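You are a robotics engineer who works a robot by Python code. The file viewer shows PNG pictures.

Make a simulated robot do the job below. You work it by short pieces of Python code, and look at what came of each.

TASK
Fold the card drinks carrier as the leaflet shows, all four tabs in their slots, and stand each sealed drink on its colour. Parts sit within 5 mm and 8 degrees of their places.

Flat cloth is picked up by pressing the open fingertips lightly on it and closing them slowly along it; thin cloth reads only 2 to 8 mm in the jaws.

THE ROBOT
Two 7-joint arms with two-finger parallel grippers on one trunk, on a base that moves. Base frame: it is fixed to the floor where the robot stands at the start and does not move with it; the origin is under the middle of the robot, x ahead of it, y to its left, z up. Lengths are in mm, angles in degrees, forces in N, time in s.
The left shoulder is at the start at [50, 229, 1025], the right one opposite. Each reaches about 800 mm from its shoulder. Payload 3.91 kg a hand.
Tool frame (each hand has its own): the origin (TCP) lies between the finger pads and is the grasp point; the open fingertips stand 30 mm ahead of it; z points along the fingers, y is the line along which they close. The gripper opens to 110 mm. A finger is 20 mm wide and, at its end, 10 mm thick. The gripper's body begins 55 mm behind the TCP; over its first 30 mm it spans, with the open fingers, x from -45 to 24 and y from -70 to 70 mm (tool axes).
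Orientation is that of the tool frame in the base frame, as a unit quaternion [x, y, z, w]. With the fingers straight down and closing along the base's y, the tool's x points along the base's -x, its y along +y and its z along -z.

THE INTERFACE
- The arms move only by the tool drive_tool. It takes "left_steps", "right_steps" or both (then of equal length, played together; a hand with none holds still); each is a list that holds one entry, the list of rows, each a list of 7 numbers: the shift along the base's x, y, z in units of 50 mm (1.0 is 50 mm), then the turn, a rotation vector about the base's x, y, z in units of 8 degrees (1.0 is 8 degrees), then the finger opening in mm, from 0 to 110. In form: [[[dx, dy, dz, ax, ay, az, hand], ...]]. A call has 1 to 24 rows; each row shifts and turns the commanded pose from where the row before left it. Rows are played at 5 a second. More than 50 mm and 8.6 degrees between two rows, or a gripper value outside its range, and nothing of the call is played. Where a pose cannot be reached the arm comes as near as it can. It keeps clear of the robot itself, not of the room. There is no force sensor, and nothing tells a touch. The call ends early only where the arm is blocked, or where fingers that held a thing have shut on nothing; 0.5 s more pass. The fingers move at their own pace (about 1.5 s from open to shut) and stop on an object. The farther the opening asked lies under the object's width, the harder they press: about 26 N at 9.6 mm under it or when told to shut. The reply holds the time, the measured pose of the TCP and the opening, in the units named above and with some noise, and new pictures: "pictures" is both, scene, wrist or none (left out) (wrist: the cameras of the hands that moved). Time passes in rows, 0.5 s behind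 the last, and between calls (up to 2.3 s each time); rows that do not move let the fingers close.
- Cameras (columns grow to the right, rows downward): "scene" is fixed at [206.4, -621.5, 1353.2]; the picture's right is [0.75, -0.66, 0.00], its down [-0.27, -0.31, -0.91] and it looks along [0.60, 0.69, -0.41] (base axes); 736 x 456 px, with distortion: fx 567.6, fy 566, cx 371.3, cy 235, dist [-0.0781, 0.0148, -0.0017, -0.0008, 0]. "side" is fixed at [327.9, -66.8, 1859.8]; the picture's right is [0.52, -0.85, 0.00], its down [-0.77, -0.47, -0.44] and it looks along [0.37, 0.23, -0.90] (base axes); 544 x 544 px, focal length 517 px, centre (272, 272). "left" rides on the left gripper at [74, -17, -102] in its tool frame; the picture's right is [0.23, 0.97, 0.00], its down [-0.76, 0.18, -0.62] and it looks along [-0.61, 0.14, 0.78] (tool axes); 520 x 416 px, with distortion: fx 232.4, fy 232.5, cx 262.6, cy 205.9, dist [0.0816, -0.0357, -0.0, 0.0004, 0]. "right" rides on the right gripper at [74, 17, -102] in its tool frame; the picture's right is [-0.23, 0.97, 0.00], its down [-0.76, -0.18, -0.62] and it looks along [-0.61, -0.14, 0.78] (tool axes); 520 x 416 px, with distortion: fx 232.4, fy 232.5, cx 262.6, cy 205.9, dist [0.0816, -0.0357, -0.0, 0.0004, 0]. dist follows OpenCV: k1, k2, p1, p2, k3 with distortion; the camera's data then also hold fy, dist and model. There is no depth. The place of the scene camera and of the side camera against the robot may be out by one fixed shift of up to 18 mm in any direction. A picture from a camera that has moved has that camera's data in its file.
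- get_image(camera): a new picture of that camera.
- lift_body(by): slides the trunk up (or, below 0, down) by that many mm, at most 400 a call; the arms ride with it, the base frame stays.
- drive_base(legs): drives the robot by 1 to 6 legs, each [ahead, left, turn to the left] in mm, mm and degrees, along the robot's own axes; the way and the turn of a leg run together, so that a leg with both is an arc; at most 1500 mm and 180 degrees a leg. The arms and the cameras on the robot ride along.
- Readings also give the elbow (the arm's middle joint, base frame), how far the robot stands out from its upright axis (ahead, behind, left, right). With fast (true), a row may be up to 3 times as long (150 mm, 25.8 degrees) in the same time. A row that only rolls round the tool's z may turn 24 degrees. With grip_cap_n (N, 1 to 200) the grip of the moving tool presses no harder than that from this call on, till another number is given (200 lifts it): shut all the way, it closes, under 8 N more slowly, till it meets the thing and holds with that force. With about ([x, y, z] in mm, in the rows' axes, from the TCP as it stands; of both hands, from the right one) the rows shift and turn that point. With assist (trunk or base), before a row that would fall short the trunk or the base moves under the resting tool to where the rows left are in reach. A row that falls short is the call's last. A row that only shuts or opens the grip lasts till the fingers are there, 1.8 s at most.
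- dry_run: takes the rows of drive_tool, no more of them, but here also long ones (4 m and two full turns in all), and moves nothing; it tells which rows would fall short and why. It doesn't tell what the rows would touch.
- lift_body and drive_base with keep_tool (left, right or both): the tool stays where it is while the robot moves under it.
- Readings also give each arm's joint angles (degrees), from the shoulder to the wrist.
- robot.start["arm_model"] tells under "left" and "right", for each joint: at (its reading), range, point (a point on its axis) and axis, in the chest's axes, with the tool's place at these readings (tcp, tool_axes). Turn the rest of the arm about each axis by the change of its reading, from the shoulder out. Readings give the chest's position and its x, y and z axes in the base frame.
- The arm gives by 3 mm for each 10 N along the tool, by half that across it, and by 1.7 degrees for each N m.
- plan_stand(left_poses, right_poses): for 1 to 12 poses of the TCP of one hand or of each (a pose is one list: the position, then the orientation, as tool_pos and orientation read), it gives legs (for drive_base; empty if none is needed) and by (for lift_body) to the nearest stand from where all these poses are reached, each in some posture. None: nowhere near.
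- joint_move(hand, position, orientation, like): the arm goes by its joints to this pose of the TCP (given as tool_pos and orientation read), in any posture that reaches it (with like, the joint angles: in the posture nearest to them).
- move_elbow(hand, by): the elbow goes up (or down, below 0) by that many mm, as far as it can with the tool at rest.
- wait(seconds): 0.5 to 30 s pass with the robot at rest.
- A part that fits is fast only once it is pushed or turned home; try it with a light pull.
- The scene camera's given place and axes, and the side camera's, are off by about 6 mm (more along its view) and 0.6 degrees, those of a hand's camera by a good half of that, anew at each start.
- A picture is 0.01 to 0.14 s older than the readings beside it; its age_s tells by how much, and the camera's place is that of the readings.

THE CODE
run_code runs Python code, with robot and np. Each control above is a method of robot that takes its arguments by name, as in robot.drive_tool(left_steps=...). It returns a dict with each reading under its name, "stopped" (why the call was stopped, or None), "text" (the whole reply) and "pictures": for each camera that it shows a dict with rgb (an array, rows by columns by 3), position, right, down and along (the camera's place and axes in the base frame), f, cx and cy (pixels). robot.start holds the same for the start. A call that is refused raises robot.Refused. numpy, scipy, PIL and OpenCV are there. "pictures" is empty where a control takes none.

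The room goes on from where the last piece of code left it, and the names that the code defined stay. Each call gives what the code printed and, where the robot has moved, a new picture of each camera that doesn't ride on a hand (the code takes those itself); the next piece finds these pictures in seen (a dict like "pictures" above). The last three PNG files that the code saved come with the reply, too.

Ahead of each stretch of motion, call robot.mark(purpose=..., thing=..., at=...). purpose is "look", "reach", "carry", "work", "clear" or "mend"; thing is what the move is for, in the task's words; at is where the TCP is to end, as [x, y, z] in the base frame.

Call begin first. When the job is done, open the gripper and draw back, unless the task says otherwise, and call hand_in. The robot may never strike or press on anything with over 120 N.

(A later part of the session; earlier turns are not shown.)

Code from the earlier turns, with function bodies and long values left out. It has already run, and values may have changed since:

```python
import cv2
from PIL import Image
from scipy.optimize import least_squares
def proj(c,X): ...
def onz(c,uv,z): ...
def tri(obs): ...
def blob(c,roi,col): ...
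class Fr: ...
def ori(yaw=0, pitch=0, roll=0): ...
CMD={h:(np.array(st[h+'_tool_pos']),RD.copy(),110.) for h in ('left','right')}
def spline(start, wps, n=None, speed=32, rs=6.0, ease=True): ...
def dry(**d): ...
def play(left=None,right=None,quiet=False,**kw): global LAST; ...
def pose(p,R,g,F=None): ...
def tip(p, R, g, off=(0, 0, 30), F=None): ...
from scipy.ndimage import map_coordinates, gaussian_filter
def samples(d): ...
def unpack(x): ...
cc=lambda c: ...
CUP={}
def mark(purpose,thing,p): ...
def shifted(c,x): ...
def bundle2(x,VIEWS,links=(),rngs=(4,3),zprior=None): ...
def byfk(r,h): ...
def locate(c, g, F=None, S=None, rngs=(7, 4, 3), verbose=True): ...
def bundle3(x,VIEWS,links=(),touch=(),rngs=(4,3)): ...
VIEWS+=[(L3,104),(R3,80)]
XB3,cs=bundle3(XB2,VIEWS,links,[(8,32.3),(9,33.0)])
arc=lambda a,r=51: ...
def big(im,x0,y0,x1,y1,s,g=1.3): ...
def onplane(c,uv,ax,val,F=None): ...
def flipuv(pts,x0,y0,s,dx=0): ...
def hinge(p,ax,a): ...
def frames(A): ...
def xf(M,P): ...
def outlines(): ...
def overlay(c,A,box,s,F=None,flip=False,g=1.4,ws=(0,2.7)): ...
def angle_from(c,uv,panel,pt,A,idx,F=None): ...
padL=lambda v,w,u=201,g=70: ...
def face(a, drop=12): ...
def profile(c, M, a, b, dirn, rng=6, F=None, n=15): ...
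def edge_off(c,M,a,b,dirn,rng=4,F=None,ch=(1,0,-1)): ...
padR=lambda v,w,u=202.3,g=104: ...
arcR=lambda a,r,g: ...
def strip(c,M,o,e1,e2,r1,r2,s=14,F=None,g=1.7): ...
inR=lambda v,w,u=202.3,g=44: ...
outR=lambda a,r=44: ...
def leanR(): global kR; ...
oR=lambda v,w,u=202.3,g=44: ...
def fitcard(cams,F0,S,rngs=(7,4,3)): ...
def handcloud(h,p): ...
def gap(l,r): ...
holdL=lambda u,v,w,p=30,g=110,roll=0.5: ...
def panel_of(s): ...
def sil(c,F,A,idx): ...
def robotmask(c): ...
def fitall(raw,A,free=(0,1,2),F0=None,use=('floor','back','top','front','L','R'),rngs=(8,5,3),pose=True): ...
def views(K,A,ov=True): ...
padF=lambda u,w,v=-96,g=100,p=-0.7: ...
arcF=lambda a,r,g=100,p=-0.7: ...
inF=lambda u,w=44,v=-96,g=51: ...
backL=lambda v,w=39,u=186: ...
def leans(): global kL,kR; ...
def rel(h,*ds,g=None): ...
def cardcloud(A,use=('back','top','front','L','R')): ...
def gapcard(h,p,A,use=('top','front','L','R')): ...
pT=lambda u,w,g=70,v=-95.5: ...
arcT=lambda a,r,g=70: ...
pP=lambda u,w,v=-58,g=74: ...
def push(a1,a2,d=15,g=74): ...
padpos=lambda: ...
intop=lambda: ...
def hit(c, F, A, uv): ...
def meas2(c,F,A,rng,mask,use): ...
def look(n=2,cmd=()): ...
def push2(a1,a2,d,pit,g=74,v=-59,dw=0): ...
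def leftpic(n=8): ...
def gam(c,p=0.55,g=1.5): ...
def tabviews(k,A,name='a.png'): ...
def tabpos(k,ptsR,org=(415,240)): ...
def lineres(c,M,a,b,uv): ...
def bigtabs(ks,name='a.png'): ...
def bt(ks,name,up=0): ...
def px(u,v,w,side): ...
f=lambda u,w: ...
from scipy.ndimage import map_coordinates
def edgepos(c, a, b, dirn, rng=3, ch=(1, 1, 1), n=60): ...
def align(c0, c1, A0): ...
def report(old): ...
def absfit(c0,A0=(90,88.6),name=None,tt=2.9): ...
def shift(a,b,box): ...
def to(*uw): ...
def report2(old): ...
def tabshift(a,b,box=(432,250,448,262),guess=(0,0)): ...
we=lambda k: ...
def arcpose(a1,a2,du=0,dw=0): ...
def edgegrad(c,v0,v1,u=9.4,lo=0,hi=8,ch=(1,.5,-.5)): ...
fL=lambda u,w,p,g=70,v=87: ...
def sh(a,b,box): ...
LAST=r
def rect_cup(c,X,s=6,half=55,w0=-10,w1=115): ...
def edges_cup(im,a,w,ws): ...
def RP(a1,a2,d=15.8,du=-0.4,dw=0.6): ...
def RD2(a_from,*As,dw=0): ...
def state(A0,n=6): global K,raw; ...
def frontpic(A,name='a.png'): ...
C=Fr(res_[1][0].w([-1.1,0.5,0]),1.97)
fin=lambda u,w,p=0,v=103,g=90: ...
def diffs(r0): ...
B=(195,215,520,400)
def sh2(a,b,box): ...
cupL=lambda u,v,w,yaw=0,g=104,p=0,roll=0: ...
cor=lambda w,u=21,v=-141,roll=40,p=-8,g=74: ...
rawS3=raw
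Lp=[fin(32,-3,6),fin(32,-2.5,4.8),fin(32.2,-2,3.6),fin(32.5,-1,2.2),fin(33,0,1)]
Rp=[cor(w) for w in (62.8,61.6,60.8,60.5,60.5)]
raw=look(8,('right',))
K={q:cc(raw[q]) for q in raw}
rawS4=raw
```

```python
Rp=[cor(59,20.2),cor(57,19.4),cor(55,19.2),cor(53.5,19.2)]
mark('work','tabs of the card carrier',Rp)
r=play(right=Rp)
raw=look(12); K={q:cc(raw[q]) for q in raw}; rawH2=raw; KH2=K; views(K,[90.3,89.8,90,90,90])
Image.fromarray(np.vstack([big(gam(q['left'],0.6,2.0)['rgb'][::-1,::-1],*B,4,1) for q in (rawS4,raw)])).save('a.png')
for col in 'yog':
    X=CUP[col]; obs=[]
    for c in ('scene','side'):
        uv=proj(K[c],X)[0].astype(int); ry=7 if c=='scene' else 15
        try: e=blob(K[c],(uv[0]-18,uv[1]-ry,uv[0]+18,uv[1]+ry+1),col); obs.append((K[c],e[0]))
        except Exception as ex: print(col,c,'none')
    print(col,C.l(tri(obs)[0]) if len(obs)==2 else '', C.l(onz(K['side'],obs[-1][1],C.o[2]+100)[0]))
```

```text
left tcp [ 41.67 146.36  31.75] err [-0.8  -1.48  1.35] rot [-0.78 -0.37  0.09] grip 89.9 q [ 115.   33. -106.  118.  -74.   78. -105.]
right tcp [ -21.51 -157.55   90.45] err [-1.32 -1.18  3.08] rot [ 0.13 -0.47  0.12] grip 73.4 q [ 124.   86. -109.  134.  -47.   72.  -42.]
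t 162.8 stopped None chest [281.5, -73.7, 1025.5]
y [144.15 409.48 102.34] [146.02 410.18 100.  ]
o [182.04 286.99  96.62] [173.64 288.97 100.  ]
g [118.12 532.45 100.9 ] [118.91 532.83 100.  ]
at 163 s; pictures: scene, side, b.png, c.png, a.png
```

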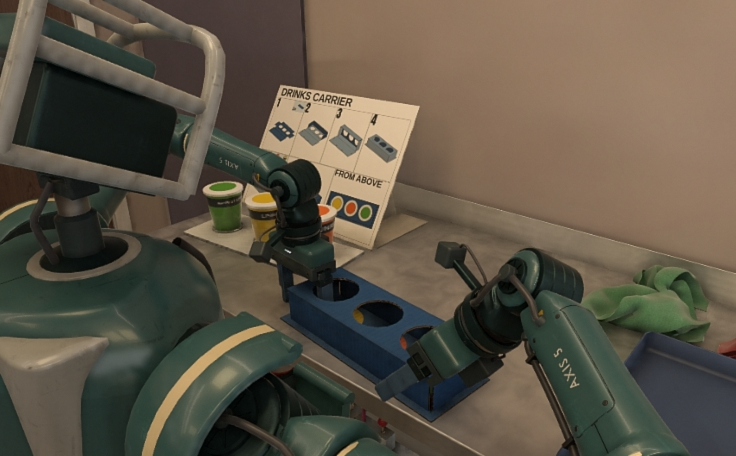

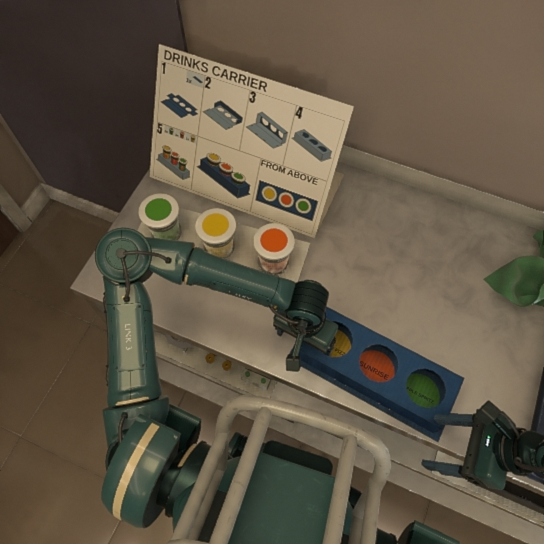

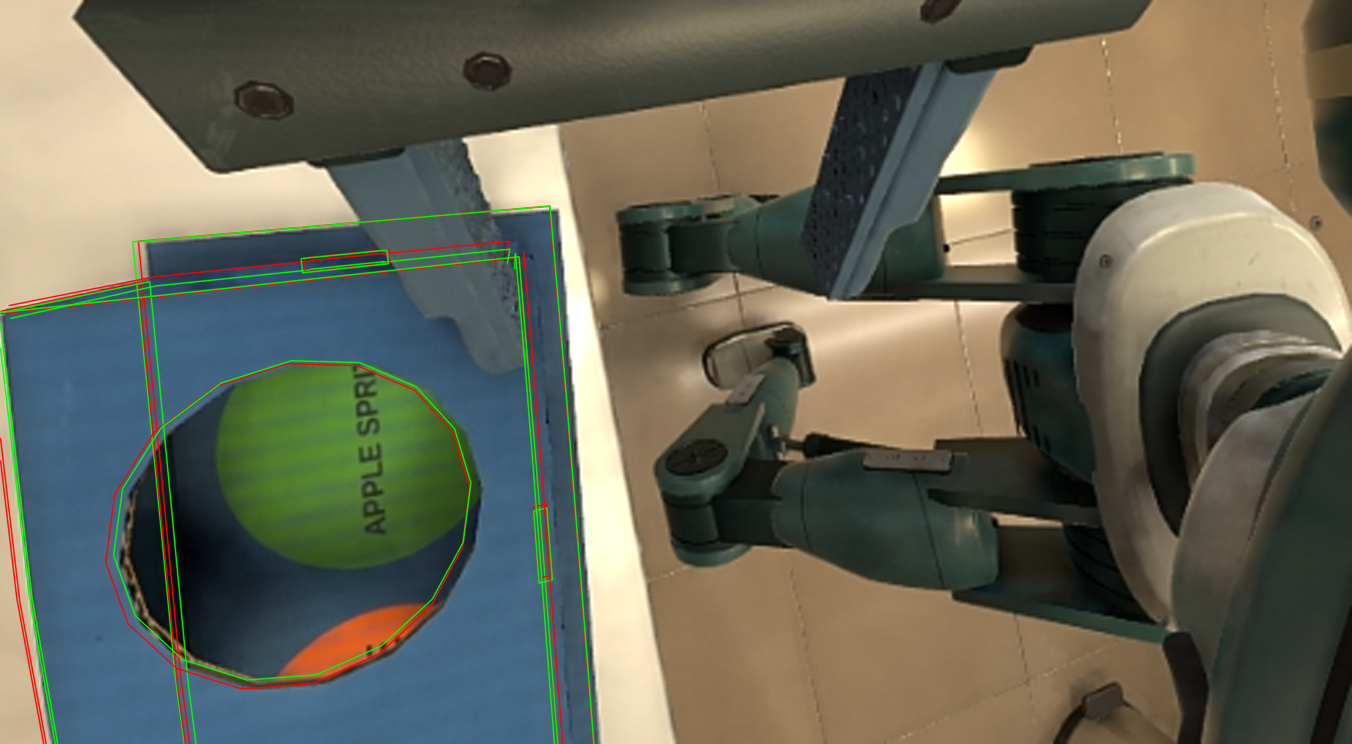

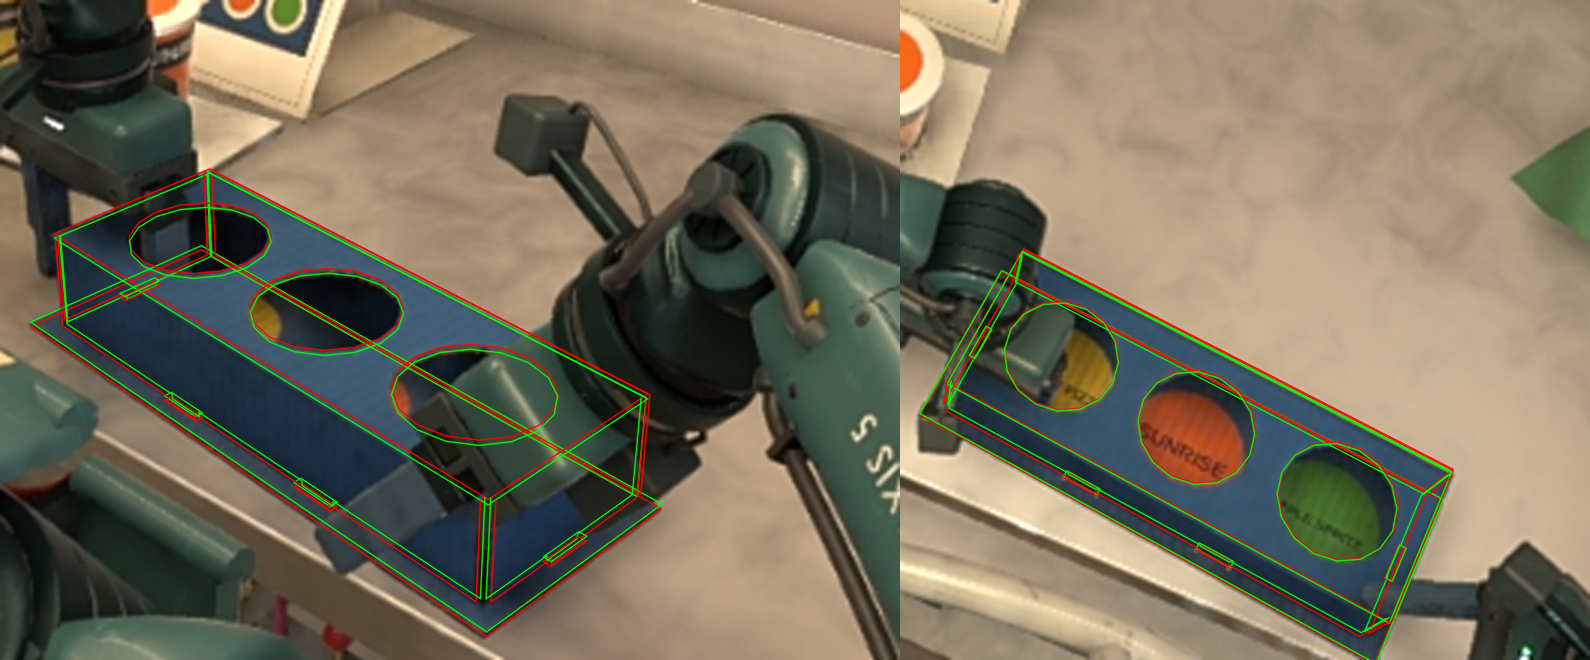

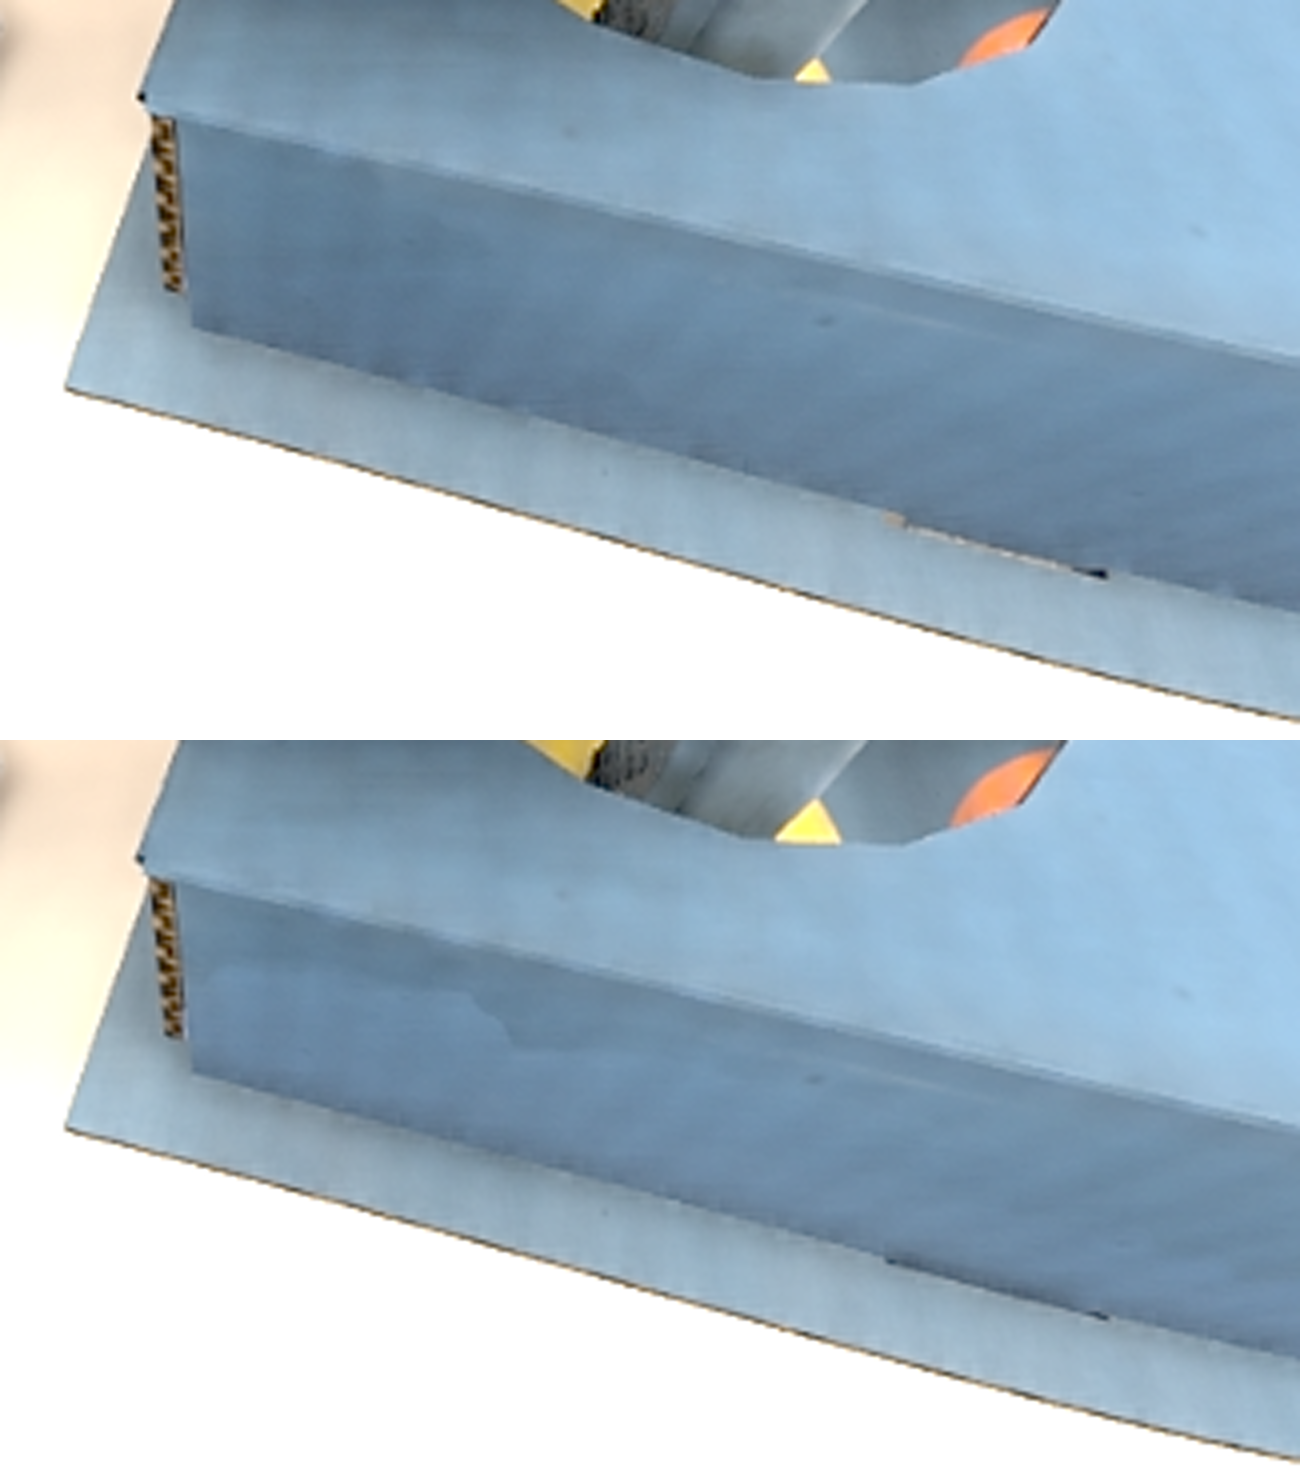

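```python
for nm,box in (('side edge top',(229,243,243,256)),('side edge mid',(231,258,245,273)),('side edge bottom',(233,277,243,293)),('wall corner',(240,293,252,304)),('floor corner',(205,300,228,318)),('top corner',(226,234,236,243))): print(nm,sh(rawH2['left'],rawS4['left'],box))
k=KH2['left']
for dA in ((-1,0),(0,-1)):
    print(dA,[np.round(-(proj(k,C.w(xf(frames([90+dA[0],90+dA[1],90,90,90])['L'],[272.8,y,1.35])))-proj(k,C.w(xf(frames([90,90,90,90,90])['L'],[272.8,y,1.35]))))[0],2) for y in (155,172,196)])
```

```text
side edge top [ 0.84 -5.23]
side edge mid [0.69 3.7 ]
side edge bottom [-0.18 -2.07]
wall corner [ 0.99 -1.17]
floor corner [-0.1  -0.14]
top corner [-0.6  -2.65]
(-1, 0) [array([ 0.35, -4.11]), array([ 0.15, -2.92]), array([-0.07, -1.61])]
(0, -1) [array([-0.33, -2.18]), array([-0.45, -1.09]), array([-0.57,  0.07])]
at 163 s; pictures: none, as the robot has not moved
```

```python
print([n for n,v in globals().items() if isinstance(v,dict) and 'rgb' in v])
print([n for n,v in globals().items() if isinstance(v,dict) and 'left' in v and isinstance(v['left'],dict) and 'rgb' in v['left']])
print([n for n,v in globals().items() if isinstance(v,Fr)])
C0_,DM0,_=unpack(XB3); print(C0_.o,C0_.ang,DM0,len(VIEWS))
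def rectF(c,F,u0,u1,v0,v1,w=2.7,s=10):
    u=u1-(np.arange(int((u1-u0)*s))+.5)/s; v=v1-(np.arange(int((v1-v0)*s))+.5)/s
    P=np.stack(np.broadcast_arrays(u[:,None],v[None,:],w),-1); uv=proj(c,F.w(P.reshape(-1,3))).reshape(len(u),len(v),2).astype(np.float32)
    im=cv2.remap(gam(c)['rgb'].astype(np.float32),uv[...,0],uv[...,1],cv2.INTER_CUBIC); im=np.clip(im,0,255).astype(np.uint8)
    for x in range(int(np.ceil(u0)),int(u1)+1):
        y=int((u1-x)*s); cv2.line(im,(0,y),(20 if x%10==0 else 12 if x%5==0 else 5,y),(255,0,0),1)
        if x%10==0: cv2.putText(im,str(x),(22,y+5),0,.5,(255,0,0))
    return im
rowsI=[]
for c,g in VIEWS:
    if c['name'] in ('left','right'):
        k=locate(c,g,F=C0_,verbose=False); s=1 if c['name']=='left' else -1; print(c['name'],C0_.l(k['position']))
        rowsI.append(np.vstack([rectF(k,C0_,44,84,s*149.5-14,s*149.5+14),rectF(k,C0_,203.4,243.4,s*203-14,s*203+14)]))
Image.fromarray(np.hstack(rowsI)).save('a.png')
```

```text
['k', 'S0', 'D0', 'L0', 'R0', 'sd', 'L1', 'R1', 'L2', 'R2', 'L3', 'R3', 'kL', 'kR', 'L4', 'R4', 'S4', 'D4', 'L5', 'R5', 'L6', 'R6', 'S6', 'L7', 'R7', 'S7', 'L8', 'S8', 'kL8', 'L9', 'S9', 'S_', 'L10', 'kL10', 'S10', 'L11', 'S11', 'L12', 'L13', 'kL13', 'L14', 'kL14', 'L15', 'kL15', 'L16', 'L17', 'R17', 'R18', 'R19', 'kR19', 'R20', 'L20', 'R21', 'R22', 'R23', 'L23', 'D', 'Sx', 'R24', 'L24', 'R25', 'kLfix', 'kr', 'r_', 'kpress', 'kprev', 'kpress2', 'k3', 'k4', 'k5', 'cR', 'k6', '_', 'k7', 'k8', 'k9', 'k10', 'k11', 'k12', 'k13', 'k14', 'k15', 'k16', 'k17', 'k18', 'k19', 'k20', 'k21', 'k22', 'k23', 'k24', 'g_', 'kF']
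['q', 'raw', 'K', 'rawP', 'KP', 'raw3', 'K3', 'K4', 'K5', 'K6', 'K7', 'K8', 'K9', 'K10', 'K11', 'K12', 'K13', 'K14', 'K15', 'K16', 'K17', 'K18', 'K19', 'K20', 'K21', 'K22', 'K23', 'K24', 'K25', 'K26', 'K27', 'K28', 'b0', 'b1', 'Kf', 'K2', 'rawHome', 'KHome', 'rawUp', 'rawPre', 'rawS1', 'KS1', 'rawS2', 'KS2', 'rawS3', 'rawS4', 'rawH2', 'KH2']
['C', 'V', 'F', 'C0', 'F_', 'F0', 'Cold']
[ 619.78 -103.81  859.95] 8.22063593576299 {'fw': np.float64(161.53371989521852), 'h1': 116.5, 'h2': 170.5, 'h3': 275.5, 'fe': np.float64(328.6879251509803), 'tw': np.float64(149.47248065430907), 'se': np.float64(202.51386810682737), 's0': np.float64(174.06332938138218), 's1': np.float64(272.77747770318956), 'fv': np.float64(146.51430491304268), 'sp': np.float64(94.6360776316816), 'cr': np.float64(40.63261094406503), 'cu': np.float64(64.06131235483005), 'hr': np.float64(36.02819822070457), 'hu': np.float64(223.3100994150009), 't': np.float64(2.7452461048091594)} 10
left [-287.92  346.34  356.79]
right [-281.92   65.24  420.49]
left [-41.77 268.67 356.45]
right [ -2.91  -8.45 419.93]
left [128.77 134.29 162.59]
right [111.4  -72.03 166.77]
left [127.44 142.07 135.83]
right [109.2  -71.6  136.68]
at 163 s; pictures: none, as the robot has not moved
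```

View a.png

```text
The path a.png is not an absolute path, it should start with `/`. Maybe you meant /a.png?
```

```python
import os; print(os.getcwd(),len(rowsI),[x.shape for x in rowsI])
Image.fromarray(np.hstack(rowsI[2:])).save('slots.png')
```

```text
/workdir/runs/start0 8 [(800, 280, 3), (800, 280, 3), (800, 280, 3), (800, 280, 3), (800, 280, 3), (800, 280, 3), (800, 280, 3), (800, 280, 3)]
at 163 s; pictures: slots.png
```

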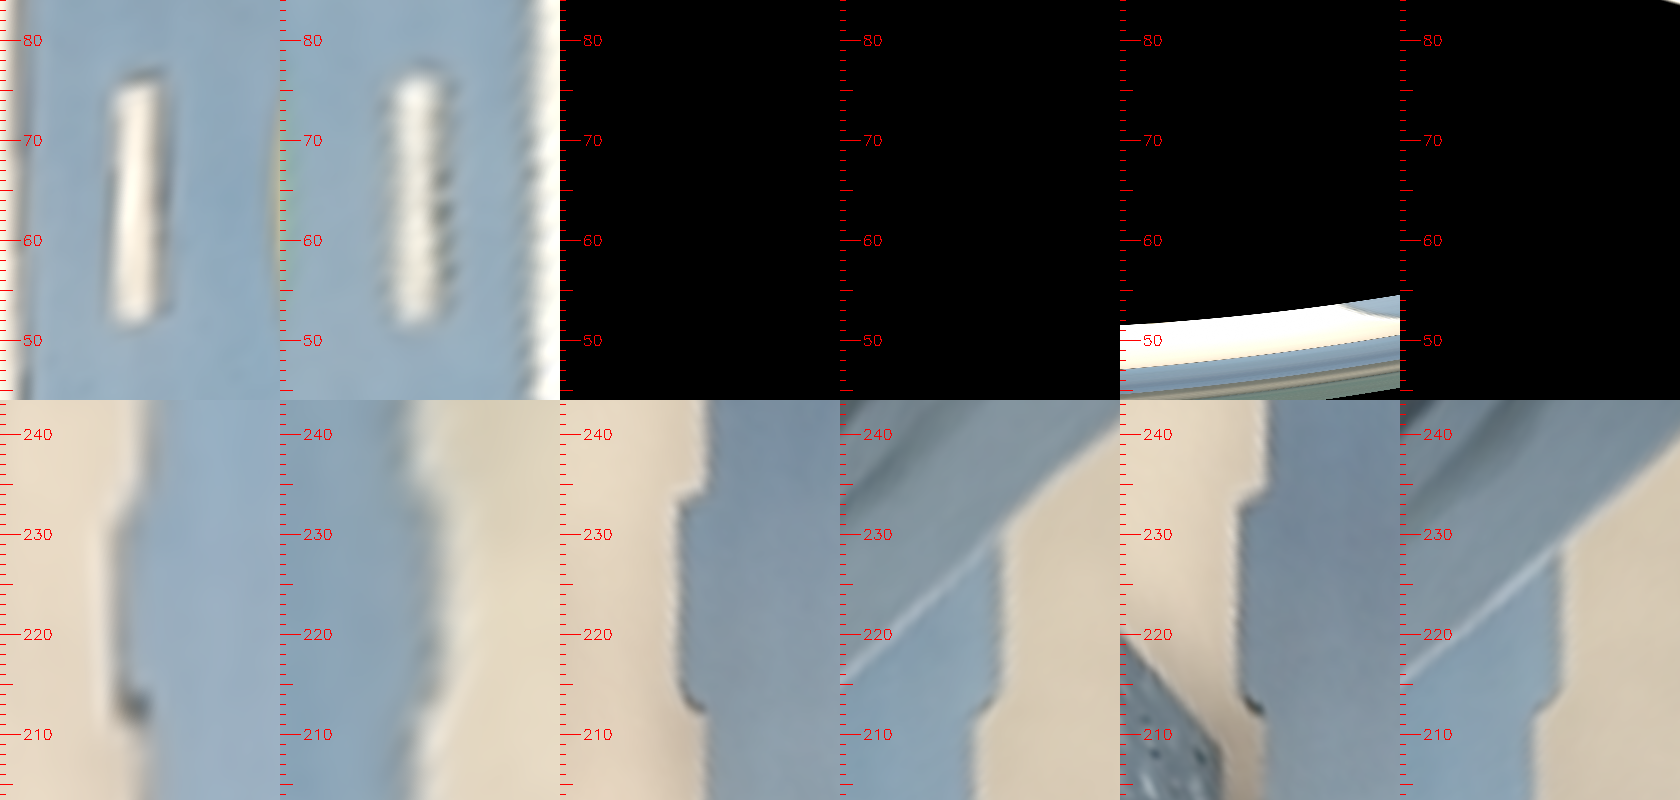

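```python
Lp=[fin(35,8,0.8),fin(38,30,0.5),fin(41,58,0.2)]
Lp+=spline(Lp[-1],[cupL(56,160,116,0,90),cupL(95,275,152,4,106),cupL(140,395,152,8,106),cupL(146,410,140,8,106)],n=11)
print([gap(p,CMD['right']) for p in Lp],[gapcard('left',p,[90,90,90,90,90]) for p in Lp])
r=dry(left=Lp+[cupL(146,410,98,8,106),cupL(146,410,190,8,106)]); assert 'every row' in r['text']
mark('clear','card carrier',Lp[:3]); mark('reach','yellow drink',[cupL(146,410,98)])
r=play(left=Lp)
raw=look(6,('left',)); K={q:cc(raw[q]) for q in raw}
def circ(c,X,r,im,s,box,col=(255,0,0)):
    a=np.radians(np.arange(0,360,6)); uv=np.array([519,415])-proj(c,C.w(np.array(X)+r*np.c_[np.cos(a),np.sin(a),0*a]))
    for q in (uv+.5-box[:2])*s: cv2.circle(im,(int(q[0]),int(q[1])),1,col,-1)
im=np.ascontiguousarray(big(K['left']['rgb'][::-1,::-1],0,100,520,416,2.6,1)); circ(K['left'],[146,410,99],40.7,im,2.6,np.array([0,100])); Image.fromarray(im).save('a.png')
```

```text
[203, 205, 200, 206, 218, 240, 271, 306, 341, 375, 407, 435, 456, 470] [2, 2, 2, 20, 35, 47, 58, 77, 99, 126, 153, 177, 197, 206]
every row is in reach
left tcp [146.06 408.93 139.05] err [ 0.06 -1.07 -0.95] rot [-0.08 -0.58 -0.1 ] grip 106.1 q [ 120.   53. -106.   81.  -74.  101. -149.]
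right tcp [ -21.51 -157.55   90.35] err [-1.32 -1.18  2.98] rot [ 0.21 -0.7   0.03] grip 73.4 q [ 124.   86. -109.  134.  -47.   72.  -42.]
t 166.8 stopped None chest [280.9, -73.0, 1023.7]
at 167 s; pictures: scene, side, a.png
```

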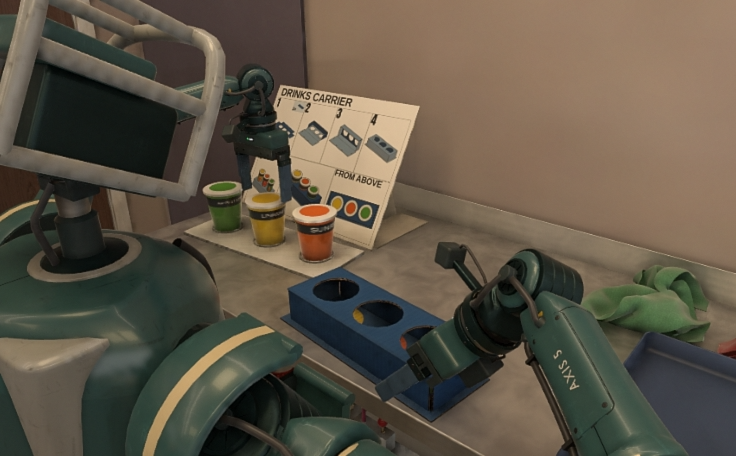

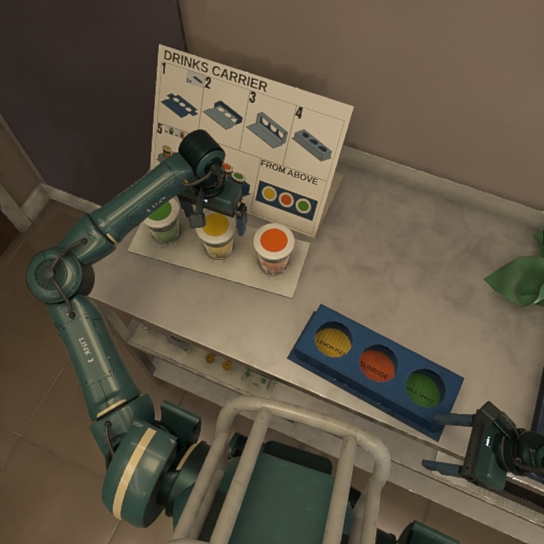

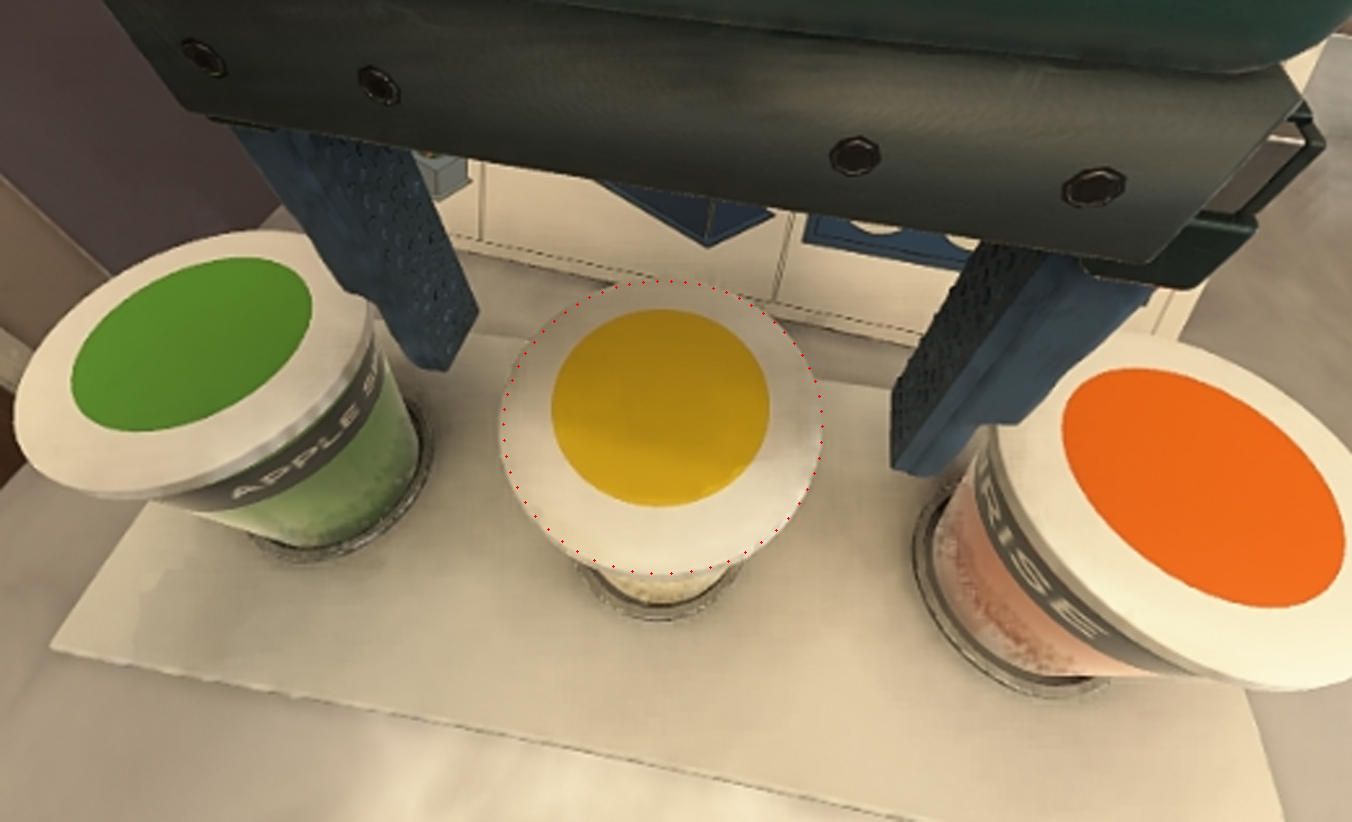

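```python
def discedge(c,X,r=26.8,rng=5,n=72,F=None):
    # sub-pixel rim of a lid's coloured disc, by saturation
    a=np.arange(n)*2*np.pi/n; d=np.c_[np.cos(a),np.sin(a),0*a]; s=np.linspace(-rng,rng,81)
    uv=proj(c,C.w((np.array(X)+(r+s)[None,:,None]*d[:,None]).reshape(-1,3))).reshape(n,-1,2)
    im=c['rgb'][...,2]; p=map_coordinates(im,[uv[...,1],uv[...,0]],order=1,mode='nearest'); lo,hi=p[:,:12].mean(1),p[:,-12:].mean(1)
    t=np.clip((p-lo[:,None])/(hi-lo+1e-6)[:,None],0,1); j=(1-t).sum(1)-.5; ok=(hi-lo>35)
    E=np.array([[np.interp(j[i],np.arange(81),uv[i,:,q]) for q in (0,1)] for i in range(n)]); return E[ok]
def lidfit(cs,X0,r=None,w=None):
    x=np.r_[X0,r or 26.8].astype(float)
    for rng in (6,4,3.5):
        E=[discedge(c,x[:3],x[3],rng if c['name'] in ('left','right') else 7) for c in cs]
        def res(x): return np.concatenate([(np.linalg.norm(onplane(c,e,2,x[2])[:,:2]-x[:2],axis=1)-x[3])/(.15 if c['name'] in ('left','right') else 1) for c,e in zip(cs,E)]+[[0 if r is None else (x[3]-r)*1e3,0 if w is None else (x[2]-w)*1e3]])
        s=least_squares(res,x,loss='soft_l1'); x=s.x
    return x,round(float(np.median(abs(s.fun))),2)
CU={}
for col,X in (('y',(146,410,99)),('o',(173.6,289,99)),('g',(119,533,99))):
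    print(col,lidfit([K['left'],KH2['side']],X),lidfit([K['left']],X,w=99.5))
```

```text
y (array([145.63, 410.58, 102.4 ,  27.6 ]), 0.39) (array([147.09, 411.19,  99.5 ,  28.18]), 0.3)
o (array([173.53, 289.22, 101.69,  27.81]), 0.36) (array([175.07, 287.77,  99.5 ,  28.26]), 0.21)
g (array([118.03, 530.64, 104.14,  27.22]), 0.37) (array([119.46, 535.69,  99.5 ,  28.15]), 0.3)
at 167 s; pictures: none, as the robot has not moved
```

```python
CU={'y':(146.4,410.9),'o':(174,288.8),'g':(119,534)}
X=CU['y']; Lp=spline(CMD['left'],[cupL(*X,99,8,102)],n=4)
Lp[-1]=cupL(*X,99,8,96)
r=play(left=Lp,quiet=True)
r=play(left=[cupL(*X,99,8,0)],grip_cap_n=15)
kG=cc(look(4,('left',))['left'])
print(lidfit([kG],(*X,101),r=27.9))
assert 76<LAST['left_grip_width']<86
mark('carry','yellow drink',[cupL(62,94.6,96)])
Lp=[cupL(*X,w,8,0) for w in (103,112,128)]
Lp+=spline(Lp[-1],[cupL(130,398,168,7,0),cupL(72,300,186,4,0),cupL(63,140,176,0.5,0),cupL(63.5,95,163,0,0)],n=16)
print([(gap(p[:2]+(82,),CMD['right']),round(np.linalg.norm(C.l(p[0])[:2]-CU['o']))) for p in Lp])
r=dry(left=Lp); assert 'every row' in r['text']
r=play(left=Lp)
raw=look(8,('left',)); K={q:cc(raw[q]) for q in raw}; views(K,[90.3,89.8,90,90,90])
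```

```text
left tcp [146.67 409.3   98.45] err [ 0.27 -1.6  -0.55] rot [-0.22 -0.13  0.01] grip 82.2 q [ 116.   54. -106.   84.  -75.   97. -148.]
right tcp [ -21.51 -157.55   90.35] err [-1.32 -1.18  2.98] rot [ 0.21 -0.7   0.03] grip 73.5 q [ 124.   86. -109.  134.  -47.   72.  -42.]
t 169.5 stopped None chest [280.8, -73.0, 1023.7]
(array([146.21, 410.7 , 100.35,  27.9 ]), 0.41)
[(471, 125), (471, 125), (471, 125), (467, 124), (461, 121), (452, 116), (435, 110), (412, 104), (384, 102), (356, 103), (329, 104), (301, 113), (273, 127), (245, 145), (220, 164), (197, 182), (177, 198), (160, 212), (147, 223)]
every row is in reach
left tcp [ 64.6   94.34 163.65] err [ 1.1  -0.66  0.65] rot [-0.46 -0.22  0.32] grip 82.0 q [ 125.   21.  -98.   98.  -57.   91. -110.]
right tcp [ -21.41 -157.55   90.35] err [-1.22 -1.18  2.98] rot [ 0.21 -0.7   0.03] grip 73.5 q [ 124.   86. -109.  134.  -47.   72.  -42.]
t 173.9 stopped None chest [279.2, -74.3, 1025.7]
at 174 s; pictures: scene, side, a.png, b.png, c.png
```

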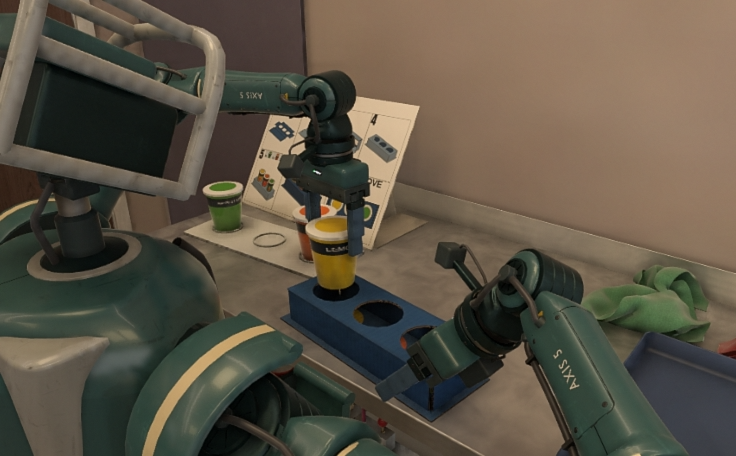

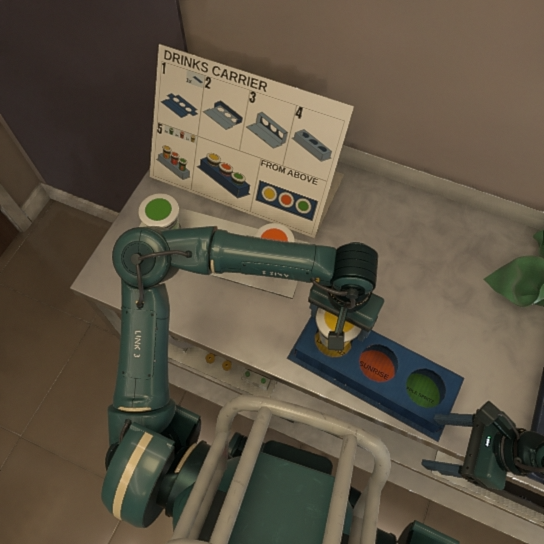

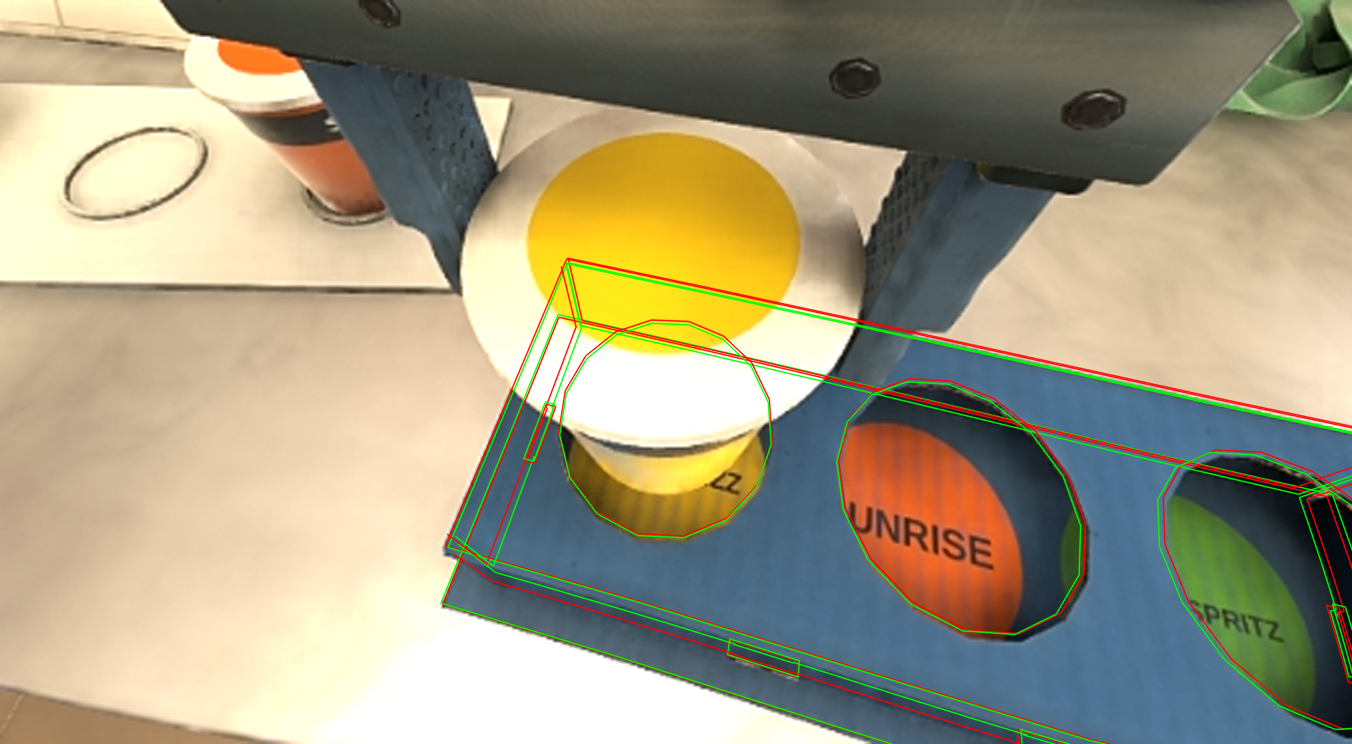

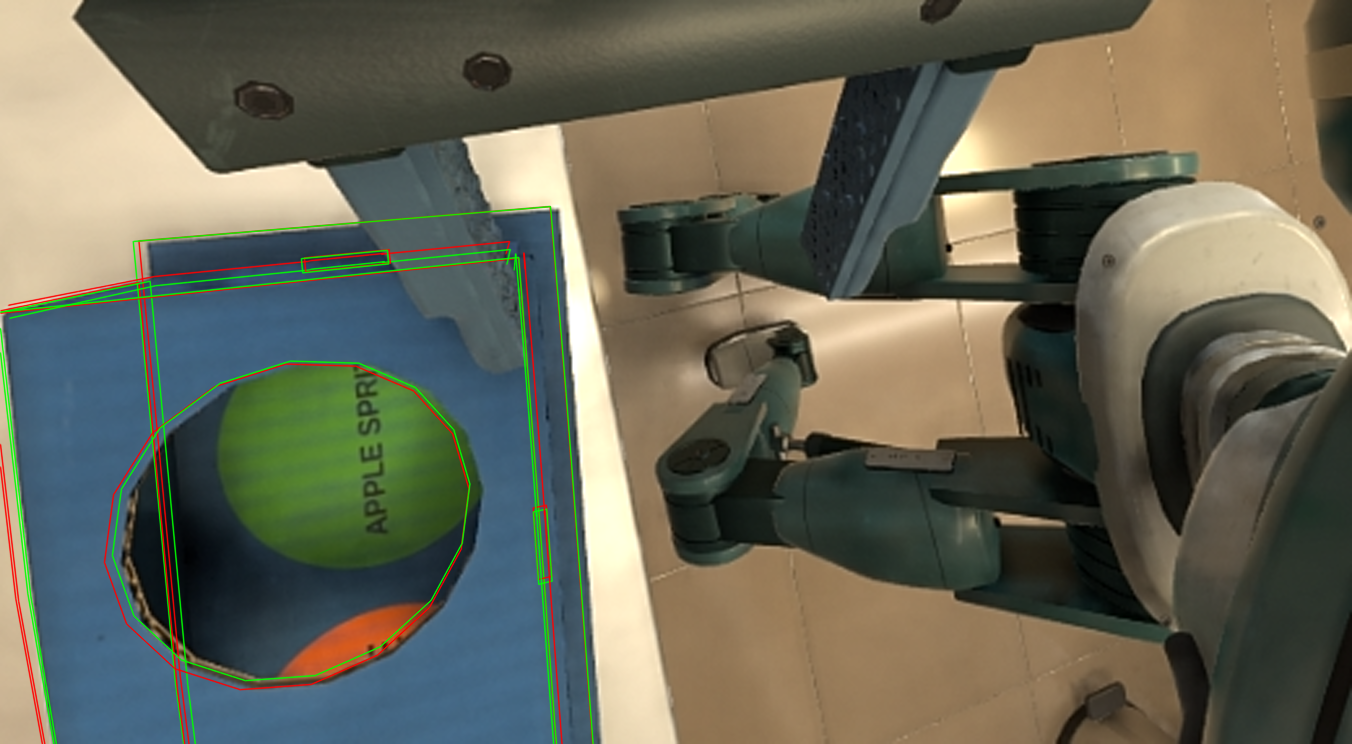

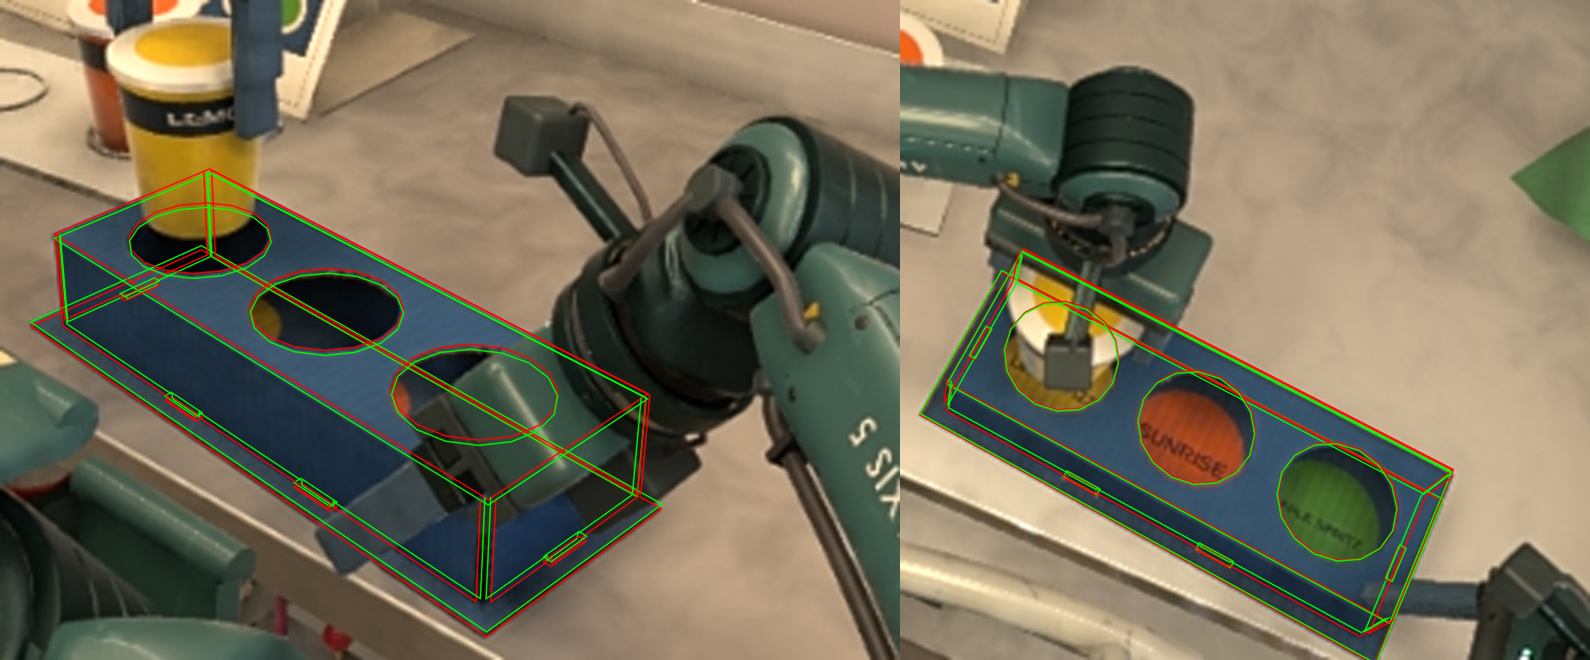

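```python
rawY0=raw; KY0=K
x,_=lidfit([K['left']],(64,95,164),r=27.9); print('lid',x,'tcp',C.l(K['left']['tp'][0]))
print('in hand shift',sh(kG,raw['left'],(195,175,315,272)))
def holefit(c,vc,segs,w=57.25,rng=2.5,name=None,sign=None):
    x=np.array([64.1,vc]); im=gam(c)['rgb']
    for it in range(2):
        P=[];N=[]
        for s_ in segs:
            a,b=s_*np.pi/8,(s_+1)*np.pi/8
            for t in (.2,.35,.5,.65,.8):
                P.append(36.55*((1-t)*np.array([np.cos(a),np.sin(a),0])+t*np.array([np.cos(b),np.sin(b),0]))+[*x,w]); N.append([np.cos((a+b)/2),np.sin((a+b)/2),0])
        P=np.array(P);N=np.array(N); s=np.linspace(-rng-1,rng+1,71); uv=proj(c,C.w((P[:,None]+s[None,:,None]*N[:,None]).reshape(-1,3)))
        p=map_coordinates(im[...,2],[uv[:,1],uv[:,0]],order=1).reshape(len(P),-1); g=gaussian_filter(p,(0,4),order=(0,1),mode='nearest'); g[:,abs(s)>rng]=0; d=s[g.argmax(1)]
        q=least_squares(lambda y:(N[:,:2]@y-d)/.15,[0,0],loss='soft_l1'); x=x+q.x
    return x,round(float(np.median(abs(q.fun)))*.15,2)
print('holes',holefit(K['left'],94.6,range(5,11)),holefit(K['left'],0,range(3,10)),holefit(K['left'],-94.6,range(2,8)))
im,a,w=rect_cup(K['scene'],C.w([x[0],x[1],0]),w0=45,w1=190); im=np.clip(im*1.2,0,255).astype(np.uint8)
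k=K['scene']; I=np.ascontiguousarray(big(k['rgb'],295,205,375,310,10,1.2))
for ww,rr,col in ((x[2],27.9,(255,0,0)),(x[2]-95,27.3,(255,0,0)),(x[2]-95+54.5,33.9,(0,255,0))):
    an=np.radians(np.arange(0,360,6))
    for q in (proj(k,C.w(np.array([x[0],x[1],ww])+rr*np.c_[np.cos(an),np.sin(an),0*an]))+.5-[295,205])*10: cv2.circle(I,(int(q[0]),int(q[1])),2,col,-1)
J=np.ascontiguousarray(big(K['left']['rgb'][::-1,::-1],200,255,310,360,10,1.0)); circ(K['left'],[x[0],x[1],x[2]-95],27.3,J,10,np.array([200,255]))
Image.fromarray(np.hstack([I,J])).save('a.png')
def rdiff(r0=None):
    r0=r0 or rawH2
    print('right cam',{nm:sh(r0['right'],raw['right'],box) for nm,box in (('floor rear corner',(46,213,75,232)),('floor front corner',(204,200,216,222)),('top rear corner',(0,240,25,275)),('hole rear',(42,335,62,375)),('text',(135,275,152,338)))})
rdiff(); 
```

```text
lid [ 64.02  95.19 164.54  27.9 ] tcp [ 63.97  94.97 163.25]
in hand shift [0.31 0.52]
holes (array([62.71, 94.31]), 0.14) (array([62.31, -0.96]), 0.14) (array([ 61.97, -95.32]), 0.1)
right cam {'floor rear corner': array([0.5 , 0.06]), 'floor front corner': array([-0.25, -0.07]), 'top rear corner': array([0.6 , 0.12]), 'hole rear': array([ 0.54, -0.24]), 'text': array([ 0.48, -0.14])}
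at 174 s; pictures: a.png
```

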